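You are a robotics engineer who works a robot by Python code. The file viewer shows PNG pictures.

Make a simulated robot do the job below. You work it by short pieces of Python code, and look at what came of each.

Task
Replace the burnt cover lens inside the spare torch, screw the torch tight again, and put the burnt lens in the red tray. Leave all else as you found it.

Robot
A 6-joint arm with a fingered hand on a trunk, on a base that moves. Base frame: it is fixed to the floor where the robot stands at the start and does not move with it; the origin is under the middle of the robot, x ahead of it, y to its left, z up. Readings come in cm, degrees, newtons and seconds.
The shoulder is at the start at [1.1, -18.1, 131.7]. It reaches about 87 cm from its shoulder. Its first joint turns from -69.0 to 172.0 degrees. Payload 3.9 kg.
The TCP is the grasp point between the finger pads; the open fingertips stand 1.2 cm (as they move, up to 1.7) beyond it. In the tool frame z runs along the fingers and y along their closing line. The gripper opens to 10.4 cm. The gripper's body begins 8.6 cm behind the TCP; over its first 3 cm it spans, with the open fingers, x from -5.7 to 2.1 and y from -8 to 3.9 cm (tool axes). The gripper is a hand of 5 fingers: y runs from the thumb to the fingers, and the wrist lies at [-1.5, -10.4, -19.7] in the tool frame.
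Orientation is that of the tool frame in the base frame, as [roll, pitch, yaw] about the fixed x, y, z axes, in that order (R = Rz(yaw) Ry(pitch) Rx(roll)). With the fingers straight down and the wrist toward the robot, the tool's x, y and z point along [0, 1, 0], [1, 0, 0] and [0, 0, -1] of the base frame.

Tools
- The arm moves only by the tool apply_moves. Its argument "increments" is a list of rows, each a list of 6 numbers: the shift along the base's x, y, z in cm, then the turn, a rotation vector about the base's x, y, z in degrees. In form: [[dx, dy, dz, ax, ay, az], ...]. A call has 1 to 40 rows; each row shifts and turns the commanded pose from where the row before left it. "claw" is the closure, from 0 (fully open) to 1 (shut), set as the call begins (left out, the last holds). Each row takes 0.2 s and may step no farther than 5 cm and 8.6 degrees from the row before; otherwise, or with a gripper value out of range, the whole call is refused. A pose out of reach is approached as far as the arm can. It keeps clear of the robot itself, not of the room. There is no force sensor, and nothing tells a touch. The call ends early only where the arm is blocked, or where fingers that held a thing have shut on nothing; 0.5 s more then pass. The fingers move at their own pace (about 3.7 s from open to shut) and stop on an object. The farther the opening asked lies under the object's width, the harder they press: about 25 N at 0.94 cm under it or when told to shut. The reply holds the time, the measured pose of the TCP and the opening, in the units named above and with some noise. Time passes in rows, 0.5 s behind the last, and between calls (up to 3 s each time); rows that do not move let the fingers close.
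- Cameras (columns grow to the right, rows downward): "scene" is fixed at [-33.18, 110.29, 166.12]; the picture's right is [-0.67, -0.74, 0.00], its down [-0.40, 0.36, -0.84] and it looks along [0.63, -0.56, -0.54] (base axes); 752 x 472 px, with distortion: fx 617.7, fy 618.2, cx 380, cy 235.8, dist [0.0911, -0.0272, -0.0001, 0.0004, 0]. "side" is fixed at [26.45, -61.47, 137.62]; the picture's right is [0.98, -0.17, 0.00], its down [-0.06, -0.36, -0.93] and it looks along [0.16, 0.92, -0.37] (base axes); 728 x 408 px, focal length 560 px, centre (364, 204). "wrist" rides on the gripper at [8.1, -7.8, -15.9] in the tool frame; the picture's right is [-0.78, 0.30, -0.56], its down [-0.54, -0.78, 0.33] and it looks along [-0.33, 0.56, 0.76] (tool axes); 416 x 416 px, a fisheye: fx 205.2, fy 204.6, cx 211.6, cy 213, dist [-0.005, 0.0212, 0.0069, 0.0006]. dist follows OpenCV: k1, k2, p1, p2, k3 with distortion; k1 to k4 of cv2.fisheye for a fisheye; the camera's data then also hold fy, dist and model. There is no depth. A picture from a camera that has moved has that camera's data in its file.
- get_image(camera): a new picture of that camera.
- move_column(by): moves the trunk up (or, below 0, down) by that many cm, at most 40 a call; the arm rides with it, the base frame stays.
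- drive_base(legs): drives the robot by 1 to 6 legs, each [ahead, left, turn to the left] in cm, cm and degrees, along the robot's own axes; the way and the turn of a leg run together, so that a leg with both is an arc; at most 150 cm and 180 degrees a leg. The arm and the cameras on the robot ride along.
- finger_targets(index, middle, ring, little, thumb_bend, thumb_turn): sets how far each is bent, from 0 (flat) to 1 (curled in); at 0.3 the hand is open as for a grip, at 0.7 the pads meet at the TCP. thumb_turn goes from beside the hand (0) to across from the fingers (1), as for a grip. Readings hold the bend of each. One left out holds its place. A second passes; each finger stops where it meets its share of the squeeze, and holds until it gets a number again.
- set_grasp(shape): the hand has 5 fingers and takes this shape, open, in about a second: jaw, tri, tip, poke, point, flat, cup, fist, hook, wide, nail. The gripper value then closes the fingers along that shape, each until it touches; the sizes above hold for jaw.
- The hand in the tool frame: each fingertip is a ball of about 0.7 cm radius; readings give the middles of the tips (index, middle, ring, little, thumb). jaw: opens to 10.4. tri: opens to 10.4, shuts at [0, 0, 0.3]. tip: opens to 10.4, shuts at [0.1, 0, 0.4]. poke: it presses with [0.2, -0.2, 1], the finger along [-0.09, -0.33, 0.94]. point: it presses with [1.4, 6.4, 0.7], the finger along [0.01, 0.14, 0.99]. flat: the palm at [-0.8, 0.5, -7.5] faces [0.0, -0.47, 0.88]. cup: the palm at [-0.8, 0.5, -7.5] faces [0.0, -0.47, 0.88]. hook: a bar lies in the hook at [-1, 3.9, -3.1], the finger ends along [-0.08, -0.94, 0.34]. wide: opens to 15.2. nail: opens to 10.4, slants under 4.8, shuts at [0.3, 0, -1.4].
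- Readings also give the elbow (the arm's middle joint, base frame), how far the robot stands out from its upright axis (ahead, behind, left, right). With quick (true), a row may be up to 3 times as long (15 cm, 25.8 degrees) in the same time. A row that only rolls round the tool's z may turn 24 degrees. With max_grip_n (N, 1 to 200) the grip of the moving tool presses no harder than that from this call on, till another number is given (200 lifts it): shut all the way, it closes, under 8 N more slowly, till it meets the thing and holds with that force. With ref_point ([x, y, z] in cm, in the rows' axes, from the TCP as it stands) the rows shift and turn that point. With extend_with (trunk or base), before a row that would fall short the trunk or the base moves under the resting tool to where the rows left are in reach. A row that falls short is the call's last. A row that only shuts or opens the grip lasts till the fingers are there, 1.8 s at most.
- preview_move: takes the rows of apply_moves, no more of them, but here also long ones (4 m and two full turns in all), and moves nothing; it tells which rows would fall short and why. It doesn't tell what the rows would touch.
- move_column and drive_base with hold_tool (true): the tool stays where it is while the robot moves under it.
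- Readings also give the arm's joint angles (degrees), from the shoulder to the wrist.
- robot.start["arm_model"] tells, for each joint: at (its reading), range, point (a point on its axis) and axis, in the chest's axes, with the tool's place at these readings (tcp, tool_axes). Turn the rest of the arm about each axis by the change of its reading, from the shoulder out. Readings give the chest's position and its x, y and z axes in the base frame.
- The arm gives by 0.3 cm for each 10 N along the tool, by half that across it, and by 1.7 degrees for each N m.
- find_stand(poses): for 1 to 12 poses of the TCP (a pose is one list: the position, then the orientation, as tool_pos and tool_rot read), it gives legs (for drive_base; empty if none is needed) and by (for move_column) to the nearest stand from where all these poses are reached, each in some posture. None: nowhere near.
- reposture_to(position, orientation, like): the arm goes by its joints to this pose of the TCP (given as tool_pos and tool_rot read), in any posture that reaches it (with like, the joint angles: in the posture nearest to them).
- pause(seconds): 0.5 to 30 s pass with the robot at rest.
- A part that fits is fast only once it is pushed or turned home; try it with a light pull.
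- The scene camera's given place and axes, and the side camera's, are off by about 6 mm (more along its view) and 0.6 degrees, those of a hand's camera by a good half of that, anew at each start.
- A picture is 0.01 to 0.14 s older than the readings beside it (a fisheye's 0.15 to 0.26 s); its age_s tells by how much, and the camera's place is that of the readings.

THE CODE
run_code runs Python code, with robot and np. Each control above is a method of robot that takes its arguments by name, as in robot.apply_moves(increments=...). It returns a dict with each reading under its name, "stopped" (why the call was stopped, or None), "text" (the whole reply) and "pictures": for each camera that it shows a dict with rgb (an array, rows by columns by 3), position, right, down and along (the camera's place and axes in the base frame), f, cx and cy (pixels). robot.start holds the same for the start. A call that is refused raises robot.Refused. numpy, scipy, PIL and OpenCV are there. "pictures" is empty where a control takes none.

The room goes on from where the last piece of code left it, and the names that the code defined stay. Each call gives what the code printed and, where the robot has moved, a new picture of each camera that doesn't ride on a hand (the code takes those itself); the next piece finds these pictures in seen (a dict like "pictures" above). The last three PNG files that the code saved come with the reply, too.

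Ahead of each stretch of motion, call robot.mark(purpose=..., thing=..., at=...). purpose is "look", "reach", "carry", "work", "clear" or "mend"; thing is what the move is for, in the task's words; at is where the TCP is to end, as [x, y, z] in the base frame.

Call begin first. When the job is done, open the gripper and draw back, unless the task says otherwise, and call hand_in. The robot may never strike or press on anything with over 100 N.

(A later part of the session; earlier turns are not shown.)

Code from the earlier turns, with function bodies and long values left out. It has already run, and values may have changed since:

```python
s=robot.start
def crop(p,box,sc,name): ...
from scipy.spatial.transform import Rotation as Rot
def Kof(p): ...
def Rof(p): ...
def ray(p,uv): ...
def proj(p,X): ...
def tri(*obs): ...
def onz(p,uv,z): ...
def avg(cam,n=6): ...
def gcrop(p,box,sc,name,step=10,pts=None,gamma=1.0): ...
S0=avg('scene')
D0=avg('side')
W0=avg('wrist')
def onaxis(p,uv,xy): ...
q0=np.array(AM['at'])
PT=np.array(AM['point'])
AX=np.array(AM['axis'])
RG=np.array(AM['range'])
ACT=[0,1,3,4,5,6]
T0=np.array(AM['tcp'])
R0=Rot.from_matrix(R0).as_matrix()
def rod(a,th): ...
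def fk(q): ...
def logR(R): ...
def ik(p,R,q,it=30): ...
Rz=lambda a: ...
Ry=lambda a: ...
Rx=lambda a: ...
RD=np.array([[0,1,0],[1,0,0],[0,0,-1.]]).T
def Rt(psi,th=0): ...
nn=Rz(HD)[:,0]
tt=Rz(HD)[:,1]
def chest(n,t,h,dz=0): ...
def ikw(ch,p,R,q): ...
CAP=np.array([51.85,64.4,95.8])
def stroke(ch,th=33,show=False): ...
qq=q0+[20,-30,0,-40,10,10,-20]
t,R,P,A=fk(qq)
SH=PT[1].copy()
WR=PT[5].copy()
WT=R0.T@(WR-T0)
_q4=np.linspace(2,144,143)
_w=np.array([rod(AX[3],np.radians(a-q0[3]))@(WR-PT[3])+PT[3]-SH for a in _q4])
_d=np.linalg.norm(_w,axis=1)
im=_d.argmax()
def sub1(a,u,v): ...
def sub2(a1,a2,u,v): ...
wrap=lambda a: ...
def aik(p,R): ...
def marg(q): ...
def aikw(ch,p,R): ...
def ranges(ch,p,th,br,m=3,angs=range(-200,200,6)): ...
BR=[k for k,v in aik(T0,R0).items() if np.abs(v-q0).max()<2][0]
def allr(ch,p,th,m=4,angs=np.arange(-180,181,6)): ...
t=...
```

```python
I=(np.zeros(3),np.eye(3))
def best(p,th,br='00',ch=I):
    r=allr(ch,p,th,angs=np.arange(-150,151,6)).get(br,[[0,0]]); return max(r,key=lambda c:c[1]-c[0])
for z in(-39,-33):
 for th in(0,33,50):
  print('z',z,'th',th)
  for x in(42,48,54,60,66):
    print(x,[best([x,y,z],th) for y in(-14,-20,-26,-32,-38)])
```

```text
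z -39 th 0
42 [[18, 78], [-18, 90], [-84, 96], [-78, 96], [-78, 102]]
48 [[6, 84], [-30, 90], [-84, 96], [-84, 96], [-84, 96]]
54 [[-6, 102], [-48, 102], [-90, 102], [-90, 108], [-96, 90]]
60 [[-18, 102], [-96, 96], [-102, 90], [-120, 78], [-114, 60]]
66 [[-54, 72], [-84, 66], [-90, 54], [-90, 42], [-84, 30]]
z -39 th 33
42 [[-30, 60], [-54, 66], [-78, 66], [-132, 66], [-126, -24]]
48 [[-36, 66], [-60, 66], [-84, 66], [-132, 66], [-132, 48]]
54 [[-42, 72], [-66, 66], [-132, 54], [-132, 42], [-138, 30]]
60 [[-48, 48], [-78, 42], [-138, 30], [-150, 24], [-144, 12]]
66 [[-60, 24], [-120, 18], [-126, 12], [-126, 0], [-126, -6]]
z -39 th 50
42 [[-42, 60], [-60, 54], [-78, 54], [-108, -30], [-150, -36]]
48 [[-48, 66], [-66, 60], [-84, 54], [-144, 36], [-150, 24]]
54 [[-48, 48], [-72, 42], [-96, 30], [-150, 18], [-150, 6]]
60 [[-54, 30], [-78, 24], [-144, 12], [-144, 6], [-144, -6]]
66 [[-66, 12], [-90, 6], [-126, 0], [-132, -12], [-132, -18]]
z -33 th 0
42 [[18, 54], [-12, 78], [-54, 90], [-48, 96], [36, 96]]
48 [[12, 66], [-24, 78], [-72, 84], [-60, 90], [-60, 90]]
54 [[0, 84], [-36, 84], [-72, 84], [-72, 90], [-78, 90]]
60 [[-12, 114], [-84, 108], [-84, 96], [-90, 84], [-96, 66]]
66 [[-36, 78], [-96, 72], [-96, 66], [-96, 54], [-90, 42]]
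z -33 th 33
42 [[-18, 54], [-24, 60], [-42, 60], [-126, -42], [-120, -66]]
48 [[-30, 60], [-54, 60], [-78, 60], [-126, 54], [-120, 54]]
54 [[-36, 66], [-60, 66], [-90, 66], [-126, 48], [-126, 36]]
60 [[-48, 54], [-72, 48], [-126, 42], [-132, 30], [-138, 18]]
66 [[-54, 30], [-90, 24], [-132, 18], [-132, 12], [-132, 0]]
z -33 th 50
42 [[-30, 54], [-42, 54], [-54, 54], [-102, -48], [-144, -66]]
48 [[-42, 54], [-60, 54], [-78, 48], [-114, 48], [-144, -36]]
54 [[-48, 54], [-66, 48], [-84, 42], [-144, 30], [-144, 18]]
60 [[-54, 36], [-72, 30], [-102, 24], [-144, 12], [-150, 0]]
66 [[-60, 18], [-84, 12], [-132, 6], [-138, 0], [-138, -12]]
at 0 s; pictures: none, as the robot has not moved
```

```python
PARK=60*nn+30*tt+[0,0,77.7]
for dz in(0,):
 for n in(14,17):
  for t in(24,30,36):
   for h in(58,66,74):
        ch=chest(n,t,h,dz)
        print(n,t,h,(ch[1].T@(CAP-ch[0])).round(0),'cap',best(CAP,31,ch=ch),'seat',best(CAP,0,ch=ch),'lens',best([75,35,77.5],0,ch=ch),'tray',best([42,81,79],0,ch=ch),'park',best(PARK,31,ch=ch))
ch=chest(15,29,68,0)
for a in range(-70,131,10):
    q=aikw(ch,CAP,Rt(a,31)).get((0,0))
    if q is not None: P=fk(q)[2];print(a,q.round(0),(ch[1]@P[2]+ch[0]).round(0),(ch[1]@P[4]+ch[0]).round(0))
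```

```text
14 24 58 [ 58. -16. -36.] cap [6, 114] seat [36, 150] lens [-72, 90] tray [0, 0] park [-90, 144]
14 24 66 [ 55. -24. -36.] cap [-18, 126] seat [-18, 150] lens [-84, 102] tray [36, 96] park [-84, 150]
14 24 74 [ 51. -31. -36.] cap [-54, 138] seat [-6, 150] lens [-90, 108] tray [18, 114] park [-78, 48]
14 30 58 [ 54. -20. -36.] cap [-6, 132] seat [12, 150] lens [-78, 90] tray [66, 114] park [-90, 150]
14 30 66 [ 50. -27. -36.] cap [-30, 132] seat [-12, 150] lens [-90, 96] tray [24, 126] park [-84, 150]
14 30 74 [ 46. -34. -36.] cap [-48, 132] seat [6, 150] lens [-96, 42] tray [-12, 138] park [-78, 42]
14 36 58 [ 50. -25. -36.] cap [-18, 120] seat [-24, 144] lens [-84, 78] tray [60, 138] park [-90, 150]
14 36 66 [ 46. -31. -36.] cap [-60, 126] seat [-6, 150] lens [-96, 84] tray [18, 150] park [-84, 36]
14 36 74 [ 41. -36. -36.] cap [-48, 24] seat [12, 150] lens [-102, 36] tray [-42, 150] park [-78, 24]
17 24 58 [ 56. -14. -36.] cap [18, 126] seat [54, 150] lens [-90, 108] tray [0, 0] park [-42, 150]
17 24 66 [ 53. -21. -36.] cap [0, 138] seat [12, 150] lens [-102, 120] tray [54, 108] park [-84, 150]
17 24 74 [ 50. -28. -36.] cap [-54, 138] seat [-6, 150] lens [-114, 54] tray [12, 126] park [-78, 150]
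17 30 58 [ 52. -18. -36.] cap [6, 126] seat [36, 144] lens [-96, 102] tray [84, 120] park [-90, 144]
17 30 66 [ 49. -25. -36.] cap [-12, 126] seat [-12, 150] lens [-108, 114] tray [54, 138] park [-84, 150]
17 30 74 [ 45. -31. -36.] cap [-54, 132] seat [6, 150] lens [-120, 54] tray [-18, 150] park [-78, 48]
17 36 58 [ 47. -22. -36.] cap [-6, 120] seat [18, 144] lens [-102, 96] tray [72, 150] park [-90, 144]
17 36 66 [ 44. -28. -36.] cap [-24, 126] seat [-6, 150] lens [-108, 42] tray [42, 150] park [-84, 42]
17 36 74 [ 39. -34. -36.] cap [-54, 24] seat [12, 150] lens [-120, 42] tray [-54, 150] park [-78, 18]
-70 [  25.  -18.    0.   92.  -70. -117.  123.] [ 22.  44. 104.] [ 35.  67. 120.]
-60 [  20.  -19.    0.   99.  -71. -109.  114.] [ 21.  42. 104.] [ 34.  64. 120.]
-50 [  16.  -20.    0.  105.  -69. -102.  105.] [ 19.  40. 103.] [ 34.  62. 119.]
-40 [ 12. -20.   0. 111. -65. -96.  96.] [ 19.  39. 102.] [ 34.  59. 119.]
-30 [  9. -18.   0. 116. -58. -91.  88.] [ 19.  37. 101.] [ 35.  56. 118.]
-20 [  6. -15.   0. 120. -49. -87.  81.] [ 20.  35. 100.] [ 36.  54. 118.]
-10 [  3. -11.   0. 122. -39. -85.  74.] [ 22.  32. 100.] [ 38.  52. 117.]
0 [  1.  -4.   0. 124. -27. -83.  70.] [25. 30. 99.] [ 40.  50. 116.]
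10 [ -1.   3.   0. 125. -15. -81.  67.] [28. 27. 99.] [ 43.  50. 115.]
20 [ -2.  11.   0. 124.  -2. -77.  63.] [32. 25. 99.] [ 45.  49. 114.]
30 [ -3.  18.   0. 122.  10. -72.  58.] [ 36.  23. 100.] [ 48.  49. 113.]
40 [ -3.  25.   0. 118.  22. -66.  51.] [ 39.  22. 102.] [ 51.  49. 112.]
50 [ -1.  29.   0. 114.  35. -63.  40.] [ 41.  22. 103.] [ 54.  50. 110.]
60 [  1.  31.   0. 109.  47. -62.  27.] [ 43.  23. 104.] [ 57.  50. 109.]
70 [  5.  32.   0. 103.  57. -65.  14.] [ 44.  24. 104.] [ 59.  52. 108.]
80 [ 10.  31.   0.  96.  64. -71.   1.] [ 45.  27. 105.] [ 61.  54. 107.]
90 [ 16.  30.   0.  89.  69. -78. -10.] [ 45.  29. 105.] [ 63.  56. 107.]
100 [ 22.  28.   0.  82.  70. -86. -21.] [ 45.  33. 106.] [ 64.  58. 107.]
110 [ 28.  26.   0.  74.  70. -95. -31.] [ 45.  36. 107.] [ 65.  60. 107.]
120 [  34.   23.    0.   66.   67. -102.  -40.] [ 45.  39. 108.] [ 66.  63. 107.]
130 [  41.   21.    0.   57.   63. -109.  -50.] [ 45.  42. 110.] [ 66.  65. 108.]
at 0 s; pictures: none, as the robot has not moved
```

```python
for a in(-60,30,120):
    q=aikw(ch,CAP,Rt(a,31))[(0,0)]; t_,R_,P,A=fk(q)
    print(ch[1]@t_+ch[0], CAP+Rt(a,31)@WT, ch[1]@P[4]+ch[0], np.degrees(logR(ch[1]@R_@Rt(a,31).T)))
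print(SH,WR,PT,AX,im,_d[im:][:5])
```

```text
[ 49.32  61.08 103.42] [ 36.72  67.73 111.94] [ 34.19  64.41 119.55] [ 0.  0. -0.]
[51.66 64.01 96.61] [ 48.52  49.27 111.94] [ 48.34  48.88 112.75] [-0.  0. -0.]
[50.61 66.27 91.21] [ 66.98  61.07 111.94] [ 65.74  62.94 107.35] [-0.  0.  0.]
[  3.94 -17.72   0.16] [ 30.96 -22.92  -4.87] [[  3.94 -10.75   0.14]
 [  3.94 -17.72   0.16]
 [  7.65 -25.39   5.27]
 [ 18.7  -43.27  15.44]
 [ 23.   -38.59   7.53]
 [ 30.96 -22.92  -4.87]
 [ 34.29 -22.94  -9.24]] [[ 0.   -1.    0.  ]
 [-0.81  0.    0.59]
 [ 0.    0.    0.  ]
 [ 0.46  0.64  0.62]
 [ 0.17  0.62 -0.76]
 [ 0.71  0.46  0.54]
 [ 0.61 -0.   -0.8 ]] 12 [64.2  64.2  64.19 64.18 64.17]
at 0 s; pictures: none, as the robot has not moved
```

```python
QS=np.array([10,15,0,105,10,-70,55.])
def nrange(ch,p,th,a0,seed=QS,m=4,show=False,st=8):
    q=None
    for da in(0,25,-25,50,-50):
        q1,ok=ikw(ch,p,Rt(a0+da,th),seed)
        if ok and marg(q1)>m: q=q1;a0+=da;break
    if q is None:return None
    out=[];rows=[]
    for sg in(-1,1):
        qq=q.copy();a=a0
        for k in range(40):
            q2,ok=ikw(ch,p,Rt(a+sg*st,th),qq)
            if not ok or np.abs(q2-qq).max()>4*st or marg(q2)<m or q2[3]<28:break
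            qq=q2;a+=sg*st;rows.append((a,qq))
        out.append(round(a))
    if show:
        for a,qq in sorted(rows,key=lambda r:r[0]):
            P=fk(qq)[2];print(round(a),qq.round(0),(ch[1]@P[2]+ch[0]).round(0),(ch[1]@P[4]+ch[0]).round(0))
    return out
for dz in(0,):
 for n in(10,16):
  for t in(24,30,36,42):
   for h in(50,58,66,74):
        ch=chest(n,t,h,dz)
        print(n,t,h,(ch[1].T@(CAP-ch[0])).round(0),'cap',nrange(ch,CAP,31,h-30),'seat',nrange(ch,CAP,0,h),'lens',nrange(ch,[75,35,77.5],0,10),'tray',nrange(ch,[42,81,79],0,80),'park',nrange(ch,PARK,31,20))
```

```text
10 24 50 [ 63. -11. -36.] cap [12, 92] seat [42, 146] lens [-30, 66] tray None park [-92, 108]
10 24 58 [ 61. -19. -36.] cap [-28, 108] seat [-46, 162] lens [-38, 74] tray None park [-92, 116]
10 24 66 [ 58. -27. -36.] cap [-76, 116] seat [-46, 154] lens [-54, 82] tray None park [-84, 132]
10 24 74 [ 53. -34. -36.] cap [-68, 124] seat [-30, 154] lens [-70, 90] tray [48, 96] park [-84, 164]
10 30 50 [ 59. -16. -36.] cap [-4, 108] seat [18, 154] lens [-38, 66] tray None park [-100, 116]
10 30 58 [ 57. -23. -36.] cap [-84, 116] seat [-46, 146] lens [-54, 74] tray [48, 96] park [-92, 132]
10 30 66 [ 53. -30. -36.] cap [-68, 124] seat [-30, 146] lens [-62, 82] tray [24, 112] park [-92, 148]
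10 30 74 [ 48. -37. -36.] cap [-60, 124] seat [-14, 162] lens [-70, 50] tray [8, 128] park [-84, 20]
10 36 50 [ 56. -20. -36.] cap [-28, 116] seat [-46, 138] lens [-38, 58] tray [64, 104] park [-100, 116]
10 36 58 [ 52. -27. -36.] cap [-76, 116] seat [-38, 138] lens [-54, 66] tray [8, 120] park [-100, 140]
10 36 66 [ 48. -34. -36.] cap [-68, 116] seat [-22, 154] lens [-70, 66] tray [-8, 136] park [-93, 11]
10 36 74 [ 43. -40. -36.] cap [69, 85] seat [-6, 82] lens [-78, 34] tray [-24, 152] park [45, 45]
10 42 50 [ 52. -25. -36.] cap [-84, 108] seat [-46, 130] lens [-46, 50] tray [48, 128] park [-108, 116]
10 42 58 [ 48. -32. -36.] cap [-76, 108] seat [-30, 146] lens [-54, 50] tray [-24, 144] park [37, 141]
10 42 66 [ 43. -38. -36.] cap [-69, 27] seat [-14, 162] lens [-70, 58] tray [-40, 160] park [45, 101]
10 42 74 [ 37. -43. -36.] cap [94, 134] seat [0, 24] lens [-78, 26] tray [-56, 176] park [54, 110]
16 24 50 [ 58.  -7. -36.] cap [29, 117] seat [75, 155] lens [-62, 98] tray None park [-52, 140]
16 24 58 [ 57. -15. -36.] cap [12, 124] seat [42, 146] lens [-78, 106] tray None park [-92, 140]
16 24 66 [ 54. -22. -36.] cap [-20, 124] seat [-30, 146] lens [-86, 122] tray [48, 104] park [-84, 148]
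16 24 74 [ 50. -29. -36.] cap [-60, 132] seat [-22, 154] lens [-102, 122] tray [32, 120] park [-84, 156]
16 30 50 [ 55. -12. -36.] cap [20, 116] seat [59, 131] lens [-70, 98] tray None park [-100, 132]
16 30 58 [ 52. -19. -36.] cap [-4, 116] seat [18, 138] lens [-86, 106] tray [80, 120] park [-92, 140]
16 30 66 [ 49. -26. -36.] cap [-68, 124] seat [-30, 146] lens [-94, 114] tray [24, 136] park [-92, 148]
16 30 74 [ 45. -32. -36.] cap [-60, 132] seat [-14, 162] lens [-110, 50] tray [-8, 152] park [-84, 20]
16 36 50 [ 51. -17. -36.] cap [4, 108] seat [42, 130] lens [-78, 90] tray [97, 129] park [-100, 132]
16 36 58 [ 48. -23. -36.] cap [-20, 116] seat [-38, 138] lens [-94, 98] tray [72, 144] park [-100, 140]
16 36 66 [ 44. -29. -36.] cap [-68, 124] seat [-22, 154] lens [-102, 50] tray [-24, 160] park [45, 45]
16 36 74 [ 40. -35. -36.] cap [-61, 27] seat [-6, 82] lens [-110, 26] tray [-40, 176] park [-77, 3]
16 42 50 [ 47. -21. -36.] cap [-12, 108] seat [2, 130] lens [-78, 82] tray [81, 153] park [-108, 132]
16 42 58 [ 44. -27. -36.] cap [-76, 116] seat [-30, 146] lens [-94, 82] tray [56, 168] park [45, 141]
16 42 66 [ 40. -33. -36.] cap [-69, 27] seat [-14, 82] lens [-102, 34] tray [-56, 192] park [45, 45]
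16 42 74 [ 35. -38. -36.] cap [-54, 2] seat [0, 40] lens [-110, 10] tray [-88, 216] park [70, 198]
at 0 s; pictures: none, as the robot has not moved
```

```python
for z in (102,106,110):
    print(z,[onz(D0,uv,z)[:2].round(0) for uv in[(95,207),(165,245),(165,290),(130,335),(60,365),(0,375)]],[onz(S0,uv,z)[:2].round(0) for uv in[(605,190),(612,212),(665,162),(750,275)]])
def rpy(R): return Rot.from_matrix(R).as_euler('xyz',degrees=True)
def Rm(e): return Rot.from_euler('xyz',e,degrees=True).as_matrix()
ch=chest(13,31,67,0); c0=np.array(s['chest position'])
nrange(ch,CAP,31,37,show=True,st=12)
def test(ch,p,R):
    pp=ch[1].T@(np.array(p)-ch[0])+c0; RR=ch[1].T@R
    r=robot.preview_move(increments=[list(pp-s['tool_pos'])+list(Rot.from_matrix(RR@Rm(s['tool_rot']).T).as_rotvec(degrees=True))])
    return r['text'].split('\n')[0].split('degrees;',1)[-1][:230]
for a in(-55,-35,-15,5,25,65,115): print(a,test(ch,CAP,Rt(a,31)))
print('seat',test(ch,CAP,Rt(40,0)))
print('lens',test(ch,[75,35,77.5],Rt(15,0)))
print('tray',test(ch,[42,81,79],Rt(70,0)))
print('park',test(ch,PARK,Rt(50,31)))
```

```text
102 [array([-3., 34.]), array([11., 17.]), array([13.,  3.]), array([10., -6.]), array([  4., -10.]), array([ -1., -11.])] [array([22., -5.]), array([16.,  3.]), array([ 20., -27.]), array([-10.,   5.])]
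106 [array([-0., 24.]), array([12.,  8.]), array([14., -4.]), array([ 12., -12.]), array([  7., -16.]), array([  2., -17.])] [array([19.,  3.]), array([13.,  9.]), array([ 17., -18.]), array([-12.,  11.])]
110 [array([ 3., 13.]), array([14., -1.]), array([ 16., -11.]), array([ 14., -19.]), array([  9., -22.]), array([  5., -22.])] [array([15., 10.]), array([10., 16.]), array([14., -9.]), array([-13.,  18.])]
-71 [  25.  -11.    0.   77.  -58. -110.  137.] [ 24.  44. 104.] [ 38.  71. 112.]
-59 [  20.  -11.    0.   85.  -59. -102.  125.] [ 23.  42. 102.] [ 37.  67. 112.]
-47 [ 15. -11.   0.  93. -57. -94. 115.] [ 22.  40. 101.] [ 36.  64. 112.]
-35 [ 10. -10.   0. 100. -52. -88. 104.] [ 21.  37. 100.] [ 37.  61. 112.]
-23 [  7.  -8.   0. 106. -44. -82.  93.] [ 22.  35. 100.] [ 38.  58. 112.]
-11 [  4.  -3.   0. 111. -34. -78.  84.] [23. 32. 99.] [ 39.  55. 112.]
1 [  1.   3.   0. 115. -21. -76.  75.] [26. 29. 99.] [ 42.  53. 112.]
13 [ -1.  11.   0. 118.  -7. -73.  69.] [30. 26. 99.] [ 44.  51. 112.]
25 [ -3.  20.   0. 119.   8. -69.  63.] [ 34.  24. 101.] [ 47.  50. 112.]
49 [ -3.  36.   0. 116.  39. -61.  44.] [ 42.  21. 105.] [ 54.  49. 112.]
61 [  0.  41.   0. 111.  55. -61.  29.] [ 44.  21. 107.] [ 57.  50. 112.]
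73 [  5.  42.   0. 105.  68. -66.  14.] [ 46.  23. 108.] [ 60.  51. 112.]
85 [ 12.  40.   0.  98.  76. -75.  -1.] [ 46.  26. 108.] [ 62.  53. 112.]
97 [ 20.  37.   0.  89.  79. -86. -14.] [ 46.  30. 108.] [ 64.  55. 112.]
109 [ 28.  33.   0.  80.  78. -97. -26.] [ 46.  34. 109.] [ 66.  58. 112.]
121 [  35.   29.    0.   70.   74. -108.  -38.] [ 46.  38. 110.] [ 67.  61. 112.]
-55  another posture of the arm reaches the last pose; with extend_with the robot looks for a place from which the rows are in reach)
-35  another posture of the arm reaches the last pose; with extend_with the robot looks for a place from which the rows are in reach)
-15  the last pose is in reach with the trunk moved by -10.0 cm; with extend_with the robot looks for a place from which the rows are in reach)
5  another posture of the arm reaches the last pose; with extend_with the robot looks for a place from which the rows are in reach)
25  another posture of the arm reaches the last pose; with extend_with the robot looks for a place from which the rows are in reach)
65  another posture of the arm reaches the last pose; with extend_with the robot looks for a place from which the rows are in reach)
115  another posture of the arm reaches the last pose; with extend_with the robot looks for a place from which the rows are in reach)
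seat every row is in reach
lens  another posture of the arm reaches the last pose; with extend_with the robot looks for a place from which the rows are in reach)
tray  another posture of the arm reaches the last pose; with extend_with the robot looks for a place from which the rows are in reach)
park  another posture of the arm reaches the last pose; with extend_with the robot looks for a place from which the rows are in reach)
at 0 s; pictures: scene, side
```

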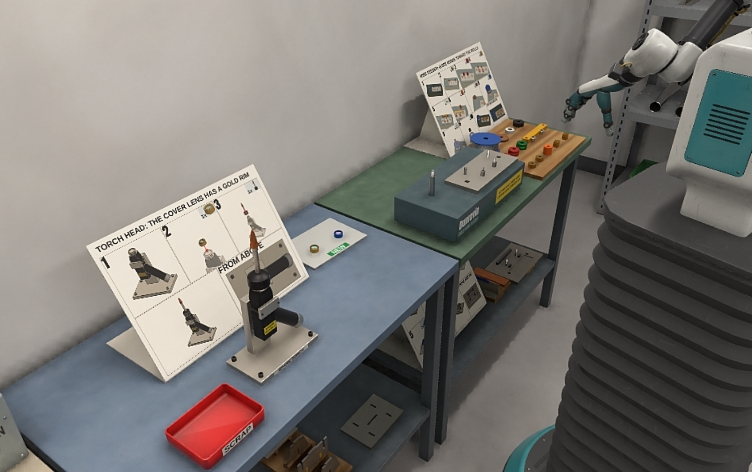

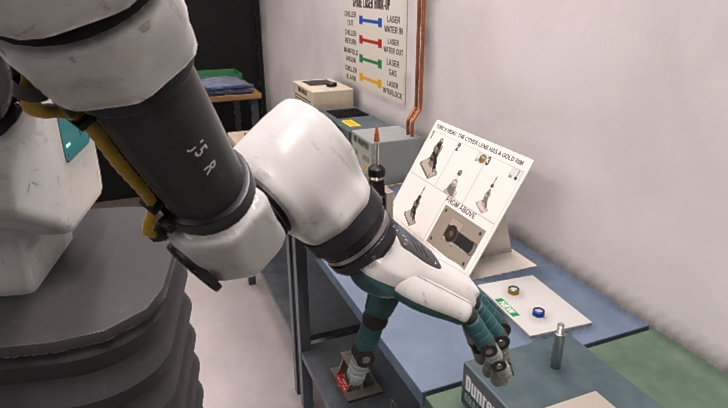

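```python
import time
def sdbox(p,lo,hi,r):
    c=(np.array(lo)+hi)/2;e=(np.array(hi)-lo)/2; d=np.abs(p-c)-e
    dxy=np.linalg.norm(np.maximum(d[:2]+r,0))+min(max(d[0],d[1])+r,0)-r
    return np.hypot(max(dxy,0),max(d[2],0))+min(max(dxy,d[2]),0)
def clear(q):
    P=fk(q)[2]; pts=[P[1]*.3+P[2]*.7,P[2],P[3],(P[3]+P[4])/2,P[4]]
    return min(min(sdbox(p,[-18,-19,-120],[20,20,-24],8),sdbox(p,[-12,-12,-30],[13,12,12],4)) for p in pts)-6
rng=np.random.default_rng(0)
SEEDS=[np.array([a,b,0,100,c,d,e],float) for a,b in[(10,20),(-30,125)] for c,d,e in[(0,-60,90),(0,-60,-60),(90,-60,0),(-90,-60,120),(90,60,0),(-90,60,0),(0,60,90),(0,60,-90)]]
def sols(ch,p,R):
    o=[]
    for sd in SEEDS:
        q,ok=ikw(ch,p,R,sd)
        if ok and not any(np.abs(q-x).max()<5 for x in o):o.append(q)
    return o
for a in(-55,-35,-15,5,25): print(a,[(q.round(0).tolist(),round(clear(q),1)) for q in sols(ch,CAP,Rt(a,31))])
def cont(ch,p,th,a0,q,m=4,st=10,cl=1):
    out=[]
    for sg in(-1,1):
        qq=q.copy();a=a0
        for k in range(40):
            q2,ok=ik(ch[1].T@(np.array(p)-ch[0]),ch[1].T@Rt(a+sg*st,th),qq,10)
            if not ok or np.abs(q2-qq).max()>3.5*st or marg(q2)<m or q2[3]<28 or clear(q2)<cl:break
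            qq=q2;a+=sg*st
        out.append(round(a))
    return out
def strokes(ch,p,th,a0s):
    res=[]
    for a0 in a0s:
        for q in sols(ch,p,Rt(a0,th)):
            if marg(q)>4 and clear(q)>1:
                tag=('U' if q[1]>90 else 'D')
                r=[tag]+cont(ch,p,th,a0,q)
                if r not in res:res.append(r)
    return sorted(res,key=lambda r:r[1]-r[2])
t0=time.time()
for x,y in[(60,-20),(60,-30),(55,-30),(55,-38),(50,-38),(50,-45),(42,-45),(42,-52),(35,-58),(25,-62),(30,-45)]:
    print(x,y,strokes(I,[x,y,-36],31,(-90,0))[:3],round(time.time()-t0))
```

```text
-55 [([18.0, -12.0, 0.0, 88.0, -59.0, -100.0, 122.0], np.float64(-9.2)), ([17.0, 1.0, 0.0, 108.0, 130.0, 112.0, -73.0], np.float64(-5.3))]
-35 [([10.0, -10.0, 0.0, 100.0, -52.0, -88.0, 104.0], np.float64(-12.8)), ([9.0, 9.0, 0.0, 117.0, 146.0, 103.0, -82.0], np.float64(-2.7))]
-15 [([5.0, -5.0, 0.0, 110.0, -37.0, -80.0, 87.0], np.float64(-10.1))]
5 [([0.0, 5.0, 0.0, 117.0, -16.0, -75.0, 73.0], np.float64(-4.5)), ([-66.0, 142.0, 0.0, 121.0, 5.0, -58.0, -154.0], np.float64(13.5))]
25 [([-3.0, 20.0, 0.0, 119.0, 8.0, -69.0, 63.0], np.float64(1.1)), ([-3.0, 49.0, 0.0, 111.0, -150.0, 58.0, -107.0], np.float64(12.6)), ([-64.0, 130.0, 0.0, 113.0, -18.0, -43.0, -164.0], np.float64(16.3))]
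60 -20 [] 0
60 -30 [['D', -30, 30], ['D', 0, 20]] 0
55 -30 [['D', -30, 50]] 0
55 -38 [['D', -60, 30], ['D', 0, 20]] 0
50 -38 [['D', -70, 50], ['D', 0, 40]] 1
50 -45 [['D', -100, 30], ['D', -10, 20]] 1
42 -45 [['D', 0, 50], ['D', -110, -70], ['D', 0, 40]] 1
42 -52 [['D', -140, -90], ['D', -10, 30], ['D', -10, 20]] 1
35 -58 [['D', 0, 20], ['D', 0, 10]] 1
25 -62 [] 1
30 -45 [] 1
at 0 s; pictures: none, as the robot has not moved
```

```python
t0=time.time()
for z in(-36,-26,-16,-6):
  print('z',z)
  for x in(36,44,52,60):
    print(x,[(y,strokes(I,[x,y,z],31,(-150,-90,-30,30,90))[:1]) for y in(-18,-26,-34,-42,-50)],round(time.time()-t0))
```

```text
z -36
36 [(-18, [['D', 0, 60]]), (-26, [['D', 10, 70]]), (-34, [['D', 30, 70]]), (-42, [['D', 20, 60]]), (-50, [['D', 20, 50]])] 2
44 [(-18, [['D', 0, 60]]), (-26, [['D', -30, 60]]), (-34, [['D', -60, 60]]), (-42, [['D', -10, 50]]), (-50, [['D', -140, -70]])] 3
52 [(-18, [['D', 20, 70]]), (-26, [['D', -20, 50]]), (-34, [['D', -50, 60]]), (-42, [['D', -80, 30]]), (-50, [['D', -160, 10]])] 5
60 [(-18, [['D', 20, 50]]), (-26, [['D', -10, 40]]), (-34, [['D', -40, 30]]), (-42, [['D', -70, 10]]), (-50, [['D', -130, -10]])] 7
z -26
36 [(-18, [['U', 30, 70]]), (-26, [['U', 40, 100]]), (-34, [['U', 50, 120]]), (-42, [['U', 40, 90]]), (-50, [['U', -200, -120]])] 9
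44 [(-18, [['D', -10, 50]]), (-26, [['D', -60, 0]]), (-34, [['U', 10, 60]]), (-42, [['U', 10, 40]]), (-50, [['D', 10, 30]])] 10
52 [(-18, [['D', -30, 0]]), (-26, [['D', -30, 40]]), (-34, [['D', -60, 40]]), (-42, [['D', -90, 40]]), (-50, [['D', -130, -50]])] 12
60 [(-18, [['D', 0, 60]]), (-26, [['D', -20, 50]]), (-34, [['D', -50, 30]]), (-42, [['D', -150, 20]]), (-50, [['D', -150, 0]])] 14
z -16
36 [(-18, [['U', 30, 30]]), (-26, [['U', 50, 100]]), (-34, [['U', 50, 120]]), (-42, [['U', 50, 150]]), (-50, [['U', -220, -130]])] 15
44 [(-18, [['D', -40, 20]]), (-26, [['U', 20, 70]]), (-34, [['U', 20, 90]]), (-42, [['U', 20, 70]]), (-50, [['U', 10, 40]])] 17
52 [(-18, [['D', -40, 10]]), (-26, [['D', -40, 40]]), (-34, [['D', -70, 30]]), (-42, [['D', -80, -20]]), (-50, [['U', -110, -70]])] 19
60 [(-18, [['D', -30, 30]]), (-26, [['D', -110, 30]]), (-34, [['D', -120, 30]]), (-42, [['D', -120, 20]]), (-50, [['D', -150, 0]])] 21
z -6
36 [(-18, [['D', 30, 60]]), (-26, [['U', 40, 100]]), (-34, [['U', 50, 120]]), (-42, []), (-50, [['U', -190, -120]])] 22
44 [(-18, [['D', -20, 30]]), (-26, [['D', -40, 20]]), (-34, [['U', 20, 90]]), (-42, [['U', 10, 70]]), (-50, [['U', 10, 40]])] 24
52 [(-18, []), (-26, [['D', -40, 10]]), (-34, [['D', -40, 20]]), (-42, [['U', -90, -20]]), (-50, [['U', -100, -30]])] 26
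60 [(-18, [['D', -30, 0]]), (-26, [['D', -40, 0]]), (-34, [['D', -50, 20]]), (-42, [['D', -100, 20]]), (-50, [['D', -130, 0]])] 27
at 0 s; pictures: none, as the robot has not moved
```

```python
def rngD(ch,p,th,a0):
    for da in(0,20,-20,40,-40):
        q,ok=ikw(ch,p,Rt(a0+da,th),QS)
        if ok and marg(q)>4 and clear(q)>1 and q[3]>28 and q[5]<0: return cont(ch,p,th,a0+da,q)
TRAY=np.array([42.5,79.5,78.5]); LENS=np.array([75,35,77.5])
for dz in(-8,-16):
 for n,t in[(0,28),(4,20),(4,28),(8,20)]:
   for h in(66,74,82):
        ch=chest(n,t,h,dz)
        print(dz,n,t,h,(ch[1].T@(CAP-ch[0])).round(0),'cap',rngD(ch,CAP,31,h-30),'seat',rngD(ch,CAP,0,h),'lens',rngD(ch,LENS,0,10),'tray',rngD(ch,TRAY,0,60),'park',rngD(ch,PARK,31,20))
```

```text
-8 0 28 66 [ 60. -37. -28.] cap [6, 96] seat [-54, 146] lens [-30, 50] tray [40, 90] park [-40, 40]
-8 0 28 74 [ 55. -45. -28.] cap [-66, 104] seat [-26, 144] lens [-40, 50] tray [20, 100] park [-80, 0]
-8 0 28 82 [ 48. -52. -28.] cap [72, 112] seat [92, 152] lens [-50, 30] tray [0, 120] park None
-8 4 20 66 [ 64. -29. -28.] cap [26, 96] seat [-34, 136] lens [-40, 70] tray None park [0, 120]
-8 4 20 74 [ 60. -38. -28.] cap [14, 104] seat [-36, 154] lens [-50, 80] tray [60, 70] park [-20, 50]
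-8 4 20 82 [ 54. -45. -28.] cap [-48, 112] seat [-8, 152] lens [-60, 40] tray [30, 100] park [-60, 10]
-8 4 28 66 [ 58. -34. -28.] cap [16, 106] seat [-24, 136] lens [-50, 70] tray [20, 110] park [-30, 40]
-8 4 28 74 [ 53. -41. -28.] cap [-6, 114] seat [-6, 144] lens [-60, 80] tray [80, 120] park [-60, 0]
-8 4 28 82 [ 46. -48. -28.] cap [82, 122] seat [112, 152] lens [-70, -20] tray [70, 140] park [-70, -20]
-8 8 20 66 [ 62. -26. -28.] cap [46, 106] seat [-34, 146] lens [-60, 100] tray None park [10, 130]
-8 8 20 74 [ 58. -34. -28.] cap [24, 114] seat [-16, 144] lens [-70, 100] tray [40, 100] park [-10, 50]
-8 8 20 82 [ 52. -41. -28.] cap [2, 122] seat [2, 152] lens [-80, 0] tray [20, 120] park [-30, 20]
-16 0 28 66 [ 60. -37. -20.] cap [-64, 96] seat [-14, 126] lens [-50, 70] tray [10, 110] park [-50, -10]
-16 0 28 74 [ 55. -45. -20.] cap [-46, 104] seat [4, 134] lens [-20, 0] tray [0, 120] park None
-16 0 28 82 [ 48. -52. -20.] cap [82, 102] seat [102, 142] lens None tray [-20, 130] park None
-16 4 20 66 [ 64. -29. -20.] cap [-64, 96] seat [-34, 146] lens [-60, 90] tray [60, 80] park [-10, 120]
-16 4 20 74 [ 60. -38. -20.] cap [-46, 104] seat [-6, 134] lens [-20, 10] tray [30, 100] park [-30, 0]
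-16 4 20 82 [ 54. -45. -20.] cap [-28, 112] seat [22, 142] lens [-40, -30] tray [10, 120] park [-50, -20]
-16 4 28 66 [ 58. -34. -20.] cap [-4, 96] seat [-4, 126] lens [-70, 90] tray [0, 120] park [-40, -10]
-16 4 28 74 [ 53. -41. -20.] cap [-36, 104] seat [34, 134] lens [-80, -30] tray [70, 140] park None
-16 4 28 82 [ 46. -48. -20.] cap [92, 112] seat [122, 152] lens None tray [60, 150] park None
-16 8 20 66 [ 62. -26. -20.] cap [26, 106] seat [-14, 126] lens [-80, 110] tray [40, 100] park [0, 120]
-16 8 20 74 [ 58. -34. -20.] cap [14, 104] seat [4, 134] lens [-40, -10] tray [20, 120] park [-20, 0]
-16 8 20 82 [ 52. -41. -20.] cap [62, 112] seat [42, 142] lens None tray [0, 130] park [-40, -20]
at 0 s; pictures: none, as the robot has not moved
```

```python
def table(ch,p,th,angs):
    q=ikw(ch,p,Rt(40,th),QS)[0]; rows=[]
    for seq in([a for a in angs if a>=40],[a for a in angs if a<40][::-1]):
        qq=q
        for a in seq:
            qq,ok=ikw(ch,p,Rt(a,th),qq);P=fk(qq)[2]@ch[1].T+ch[0];rows.append((a,ok,qq.round(0),round(clear(qq),1),P[2].round(0),P[4].round(0)))
    for r in sorted(rows,key=lambda r:r[0]):print(*r)
for c in[(2,25,68,-14),(1,26,70,-12)]:
    ch=chest(*c);print(c,ch[0],ch[1].T@(CAP-ch[0]))
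    table(ch,CAP,31,range(-70,111,15))
    print('seat',rngD(ch,CAP,0,60),'lens',rngD(ch,LENS,0,10),'tray',rngD(ch,TRAY,0,60))
    for pn,pt in[(58,34),(64,34),(68,34),(64,22),(68,15)]: print('park',pn,pt,rngD(ch,pn*nn+pt*tt+[0,0,77.7],31,40))
```

```text
(2, 25, 68, -14) [ -4.11  21.95 117.7 ] [ 60.33 -35.98 -21.9 ]
-70 True [  53.   -1.    0.   56.  -51. -113.  130.] 7.1 [ 24.  45. 100.] [ 38.  70. 112.]
-55 True [  46.   -1.    0.   70.  -50. -107.  115.] 4.4 [23. 43. 97.] [ 36.  66. 112.]
-40 True [  41.    1.    0.   81.  -45. -101.  101.] 2.5 [23. 41. 95.] [ 36.  62. 112.]
-25 True [ 36.   4.   0.  91. -35. -96.  88.] 1.4 [24. 38. 93.] [ 38.  58. 112.]
-10 True [ 32.   9.   0.  98. -21. -94.  78.] 1.3 [26. 36. 92.] [ 40.  55. 112.]
5 True [ 30.  17.   0. 103.  -4. -91.  69.] 2.6 [30. 32. 92.] [ 42.  52. 112.]
20 True [ 28.  25.   0. 105.  14. -86.  62.] 5.2 [33. 29. 93.] [ 46.  50. 112.]
35 True [ 28.  33.   0. 103.  33. -81.  51.] 8.1 [36. 26. 95.] [ 50.  49. 112.]
50 True [ 30.  38.   0.  97.  49. -79.  36.] 10.2 [39. 26. 97.] [ 54.  49. 112.]
65 True [ 37.  38.   0.  87.  61. -83.  18.] 11.5 [40. 28. 99.] [ 58.  50. 112.]
80 True [ 46.  36.   0.  73.  67. -92.  -1.] 12.6 [ 40.  31. 101.] [ 61.  52. 112.]
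95 True [  58.   32.    0.   53.   66. -101.  -21.] 14.7 [ 40.  36. 106.] [ 64.  55. 112.]
110 False [ 89.  26.   0.   2.  45. -99. -57.] 15.5 [ 39.  41. 120.] [ 64.  58. 114.]
seat [-20, 130] lens [-50, 80] tray [20, 100]
park 58 34 [-20, 50]
park 64 34 [-30, 110]
park 68 34 [-50, 90]
park 64 22 [70, 110]
park 68 15 [70, 80]
(1, 26, 70, -12) [ -5.2   22.69 119.7 ] [ 58.71 -39.34 -23.9 ]
-70 True [  50.    2.    0.   58.  -48. -113.  131.] 6.2 [ 23.  45. 101.] [ 38.  70. 112.]
-55 True [  43.    3.    0.   72.  -47. -106.  116.] 3.6 [23. 43. 98.] [ 36.  66. 112.]
-40 True [  37.    5.    0.   83.  -41. -101.  103.] 1.9 [23. 40. 95.] [ 36.  62. 112.]
-25 True [ 32.   9.   0.  93. -30. -96.  91.] 1.1 [25. 37. 94.] [ 38.  58. 112.]
-10 True [ 28.  15.   0. 100. -16. -92.  82.] 1.7 [27. 34. 93.] [ 40.  55. 112.]
5 True [ 24.  23.   0. 104.   1. -88.  74.] 3.9 [30. 30. 93.] [ 42.  52. 112.]
20 True [ 22.  33.   0. 105.  19. -81.  66.] 7.2 [34. 27. 95.] [ 46.  50. 112.]
35 True [ 21.  40.   0. 103.  37. -75.  54.] 10.1 [37. 24. 97.] [ 50.  49. 112.]
50 True [ 25.  44.   0.  97.  54. -73.  37.] 12.0 [ 39.  24. 100.] [ 54.  49. 112.]
65 True [ 32.  44.   0.  86.  66. -78.  17.] 12.7 [ 40.  27. 101.] [ 58.  50. 112.]
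80 True [ 42.  41.   0.  72.  71. -88.  -3.] 13.2 [ 40.  31. 103.] [ 61.  52. 112.]
95 True [  56.   36.    0.   52.   68. -100.  -24.] 14.9 [ 39.  36. 107.] [ 64.  55. 112.]
110 False [  86.   30.    0.    2.   46. -100.  -59.] 16.0 [ 38.  42. 121.] [ 64.  58. 112.]
seat [-20, 140] lens [-50, 70] tray [20, 100]
park 58 34 [-30, 50]
park 64 34 [-50, 40]
park 68 34 [-100, 80]
park 64 22 [70, 100]
park 68 15 None
at 0 s; pictures: none, as the robot has not moved
```

```python
ch=chest(1,25,68,-12)
for a in(-55,-40,-25,-10,5,50,95): print(a,test(ch,CAP,Rt(a,31))[:70],[(q.round(0).tolist(),round(float(clear(q)),1)) for q in sols(ch,CAP,Rt(a,31))])
PRE=np.array([44.,55,106])
for a in(-10,10,25):
    q,ok=ikw(ch,PRE,Rt(a,31),QS);print(a,q,ok,clear(q))
```

```text
-55  another posture of the arm reaches the last pose; with extend_with th [([45.0, -0.0, 0.0, 67.0, -49.0, -104.0, 117.0], 4.2), ([44.0, 12.0, 0.0, 86.0, 138.0, 115.0, -77.0], 5.4)]
-40  another posture of the arm reaches the last pose; with extend_with th [([40.0, 2.0, 0.0, 79.0, -43.0, -98.0, 103.0], 2.3), ([38.0, 17.0, 0.0, 94.0, 150.0, 109.0, -86.0], 5.0)]
-25  another posture of the arm reaches the last pose; with extend_with th [([35.0, 5.0, 0.0, 89.0, -33.0, -93.0, 90.0], 1.1)]
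-10  another posture of the arm reaches the last pose; with extend_with th [([31.0, 10.0, 0.0, 96.0, -20.0, -90.0, 79.0], 1.1)]
5  another posture of the arm reaches the last pose; with extend_with th [([28.0, 18.0, 0.0, 101.0, -3.0, -87.0, 70.0], 2.6), ([28.0, 40.0, 0.0, 97.0, -161.0, 83.0, -107.0], 10.8)]
50  another posture of the arm reaches the last pose; with extend_with th [([30.0, 37.0, 0.0, 93.0, 49.0, -77.0, 33.0], 9.9), ([32.0, 46.0, 0.0, 72.0, -117.0, 68.0, -165.0], 13.4), ([-50.0, 138.0, 0.0, 96.0, 100.0, 13.0, 70.0], 16.9), ([-53.0, 145.0, 0.0, 75.0, -135.0, -21.0, -45.0], 15.7)]
95  another posture of the arm reaches the last pose; with extend_with th [([61.0, 31.0, 0.0, 45.0, 63.0, -99.0, -27.0], 15.3), ([68.0, 36.0, 0.0, 13.0, -121.0, 92.0, 127.0], 16.8)]
-10 [  32.64    7.06    0.    124.57  -26.13 -115.     66.16] False 0.8491151181428949
10 [  25.75   27.28    0.    132.62    9.99 -114.39   74.39] True 5.639923045506331
25 [ 14.5   56.45   0.   134.62  40.08 -90.92  86.98] True 15.881580496208816
at 0 s; pictures: scene, side
```

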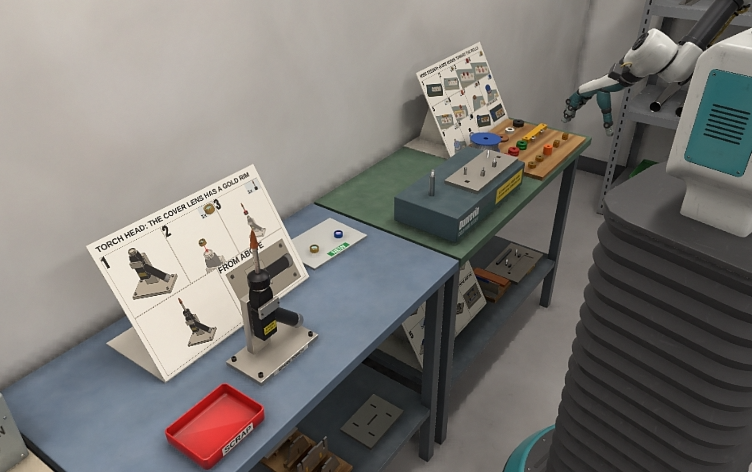

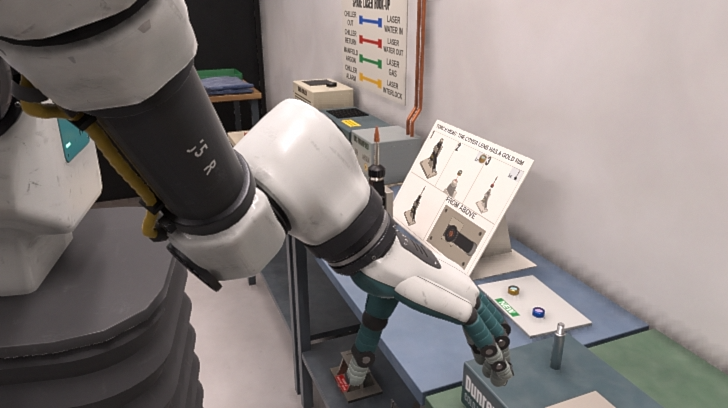

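```python
PRE=np.array([45.,54,101]); RP=Rt(20,31)
q,ok=ikw(ch,PRE,RP,QS);print(q,ok,clear(q))
pp=ch[1].T@(PRE-ch[0])+c0; RR=ch[1].T@RP
LOG=[]
def show(r):
    global last
    last=r; LOG.append(r)
    print('|',r['stopped'],r['tool_pos'],r['tool_rot'],'open',r['opening'],'q',r['joint angles'],'t',r['clock'])
robot.mark(purpose='reach',thing='spare torch',at=PRE.tolist())
r=robot.reposture_to(position=pp.tolist(),orientation=rpy(RR).tolist(),like=q.tolist()); print(r['text']); show(r)
if r['stopped'] is None and np.abs(np.array(r['joint angles'])-q).max()<10:
    b=(1*nn+25*tt)[:2]-np.array(r['robot x, y, heading'][:2]); th=np.radians(68)
    al=np.linalg.solve(np.array([[np.sin(th),np.cos(th)-1],[1-np.cos(th),np.sin(th)]])/th,b)
    r=robot.drive_base(legs=[[al[0],al[1],68]]); print(r['text']); show(r)
```

```text
[  3.99  55.8    0.   134.26  30.84 -85.06  91.58] True 15.227085417797866
clock: 4.1
tool_pos: [45.98, -34.64, 113.02]
tool_rot: [179.9, -31.0, 42.0]
opening: 10.39
shape: jaw
bend: [0.3, 0.3, 0.3, 0.3, 0.3, 0.97]
fingertips: [[0.6, 5.85, 0.34], [-1.09, 5.88, 0.47], [-2.78, 5.86, 0.04], [-4.27, 5.72, -1.92], [-0.01, -5.9, 0.14]]
joint angles: [6.5, 52.8, 0.0, 134.5, 29.8, -88.2, 89.2]
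elbow: [5.99, -44.54, 112.1]
trunk travel left (down, up): [-41.9, 3.8]
robot x, y, heading: [0.13, -0.02, 0.1]
stands out: [51.6, 28.4, 28.4, 52.9]
chest position: [-2.82, -0.47, 131.75]
chest axes: [[1.0, 0.0, -0.0051], [0.0, 1.0, 0.0032], [0.0051, -0.0032, 1.0]]
| None [45.98, -34.64, 113.02] [179.9, -31.0, 42.0] open 10.39 q [6.5, 52.8, 0.0, 134.5, 29.8, -88.2, 89.2] t 4.1
clock: 7.6
tool_pos: [46.53, 52.13, 113.15]
tool_rot: [-180.0, -31.1, 108.3]
opening: 10.39
shape: jaw
bend: [0.3, 0.3, 0.3, 0.3, 0.3, 0.97]
fingertips: [[0.6, 5.85, 0.34], [-1.09, 5.88, 0.47], [-2.78, 5.86, 0.04], [-4.27, 5.72, -1.92], [-0.01, -5.9, 0.14]]
joint angles: [6.3, 53.0, 0.0, 134.6, 29.8, -88.0, 89.4]
elbow: [39.56, 12.0, 112.22]
trunk travel left (down, up): [-41.9, 3.8]
robot x, y, heading: [-3.47, 24.11, 66.2]
stands out: [51.4, 32.5, 28.4, 53.1]
chest position: [-4.65, 21.33, 131.62]
chest axes: [[0.4009, 0.9161, -0.0043], [-0.9161, 0.401, 0.0039], [0.0053, 0.0023, 1.0]]
| None [46.53, 52.13, 113.15] [-180.0, -31.1, 108.3] open 10.39 q [6.3, 53.0, 0.0, 134.6, 29.8, -88.0, 89.4] t 7.6
at 8 s; pictures: scene, side
```

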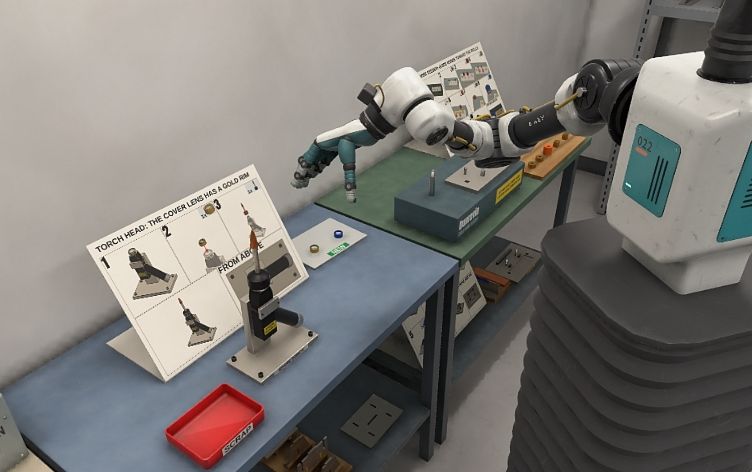

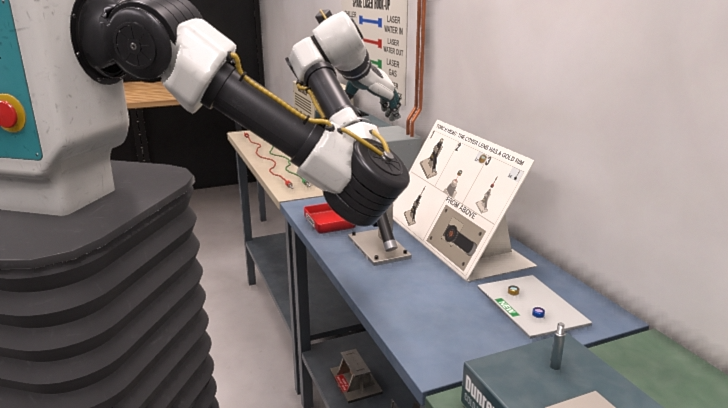

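```python
V={}
def snap(k,n=5):
    V[k]=dict(r=last,W=avg('wrist',n),S=avg('scene',n),D=avg('side',n)); return V[k]
V[0]=dict(r=s,W=W0,S=S0,D=D0)
snap(1)
r=robot.move_column(by=-12); print(r['text']); show(r)
r=robot.set_grasp(shape='tri'); show(r); print(r['fingertips'],r['bend'])
snap(2)
gcrop(V[1]['W'],(0,0,416,416),3,'a.png',step=50)
gcrop(V[2]['W'],(0,0,416,416),3,'b.png',step=50)
```

```text
clock: 9.6
tool_pos: [46.41, 52.54, 99.86]
tool_rot: [-179.1, -30.1, 107.9]
opening: 10.39
shape: jaw
bend: [0.3, 0.3, 0.3, 0.3, 0.3, 0.97]
fingertips: [[0.6, 5.85, 0.34], [-1.09, 5.88, 0.47], [-2.78, 5.86, 0.04], [-4.27, 5.72, -1.92], [-0.01, -5.9, 0.14]]
joint angles: [-2.5, 73.0, 0.0, 137.4, 34.0, -74.8, 106.4]
elbow: [43.73, 8.74, 109.14]
trunk travel left (down, up): [-29.9, 15.8]
robot x, y, heading: [-3.47, 24.12, 66.2]
stands out: [51.7, 32.5, 28.4, 57.9]
chest position: [-3.84, 22.97, 119.43]
chest axes: [[0.4, 0.914, -0.0672], [-0.916, 0.4011, 0.0035], [0.0301, 0.0602, 0.9977]]
| None [46.41, 52.54, 99.86] [-179.1, -30.1, 107.9] open 10.39 q [-2.5, 73.0, 0.0, 137.4, 34.0, -74.8, 106.4] t 9.6
| None [46.33, 52.58, 99.76] [-179.2, -30.0, 107.8] open 10.22 q [-2.6, 72.9, 0.0, 137.4, 33.9, -74.8, 106.3] t 10.5
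[[0.89, 5.79, 0.36], [-0.92, 5.87, 0.44], [-2.51, -0.84, -5.0], [-3.71, -0.94, -5.59], [0.09, -6.01, 0.22]] [0.31, 0.3, 0.92, 0.92, 0.3, 0.97]
at 11 s; pictures: scene, side, a.png, b.png
```

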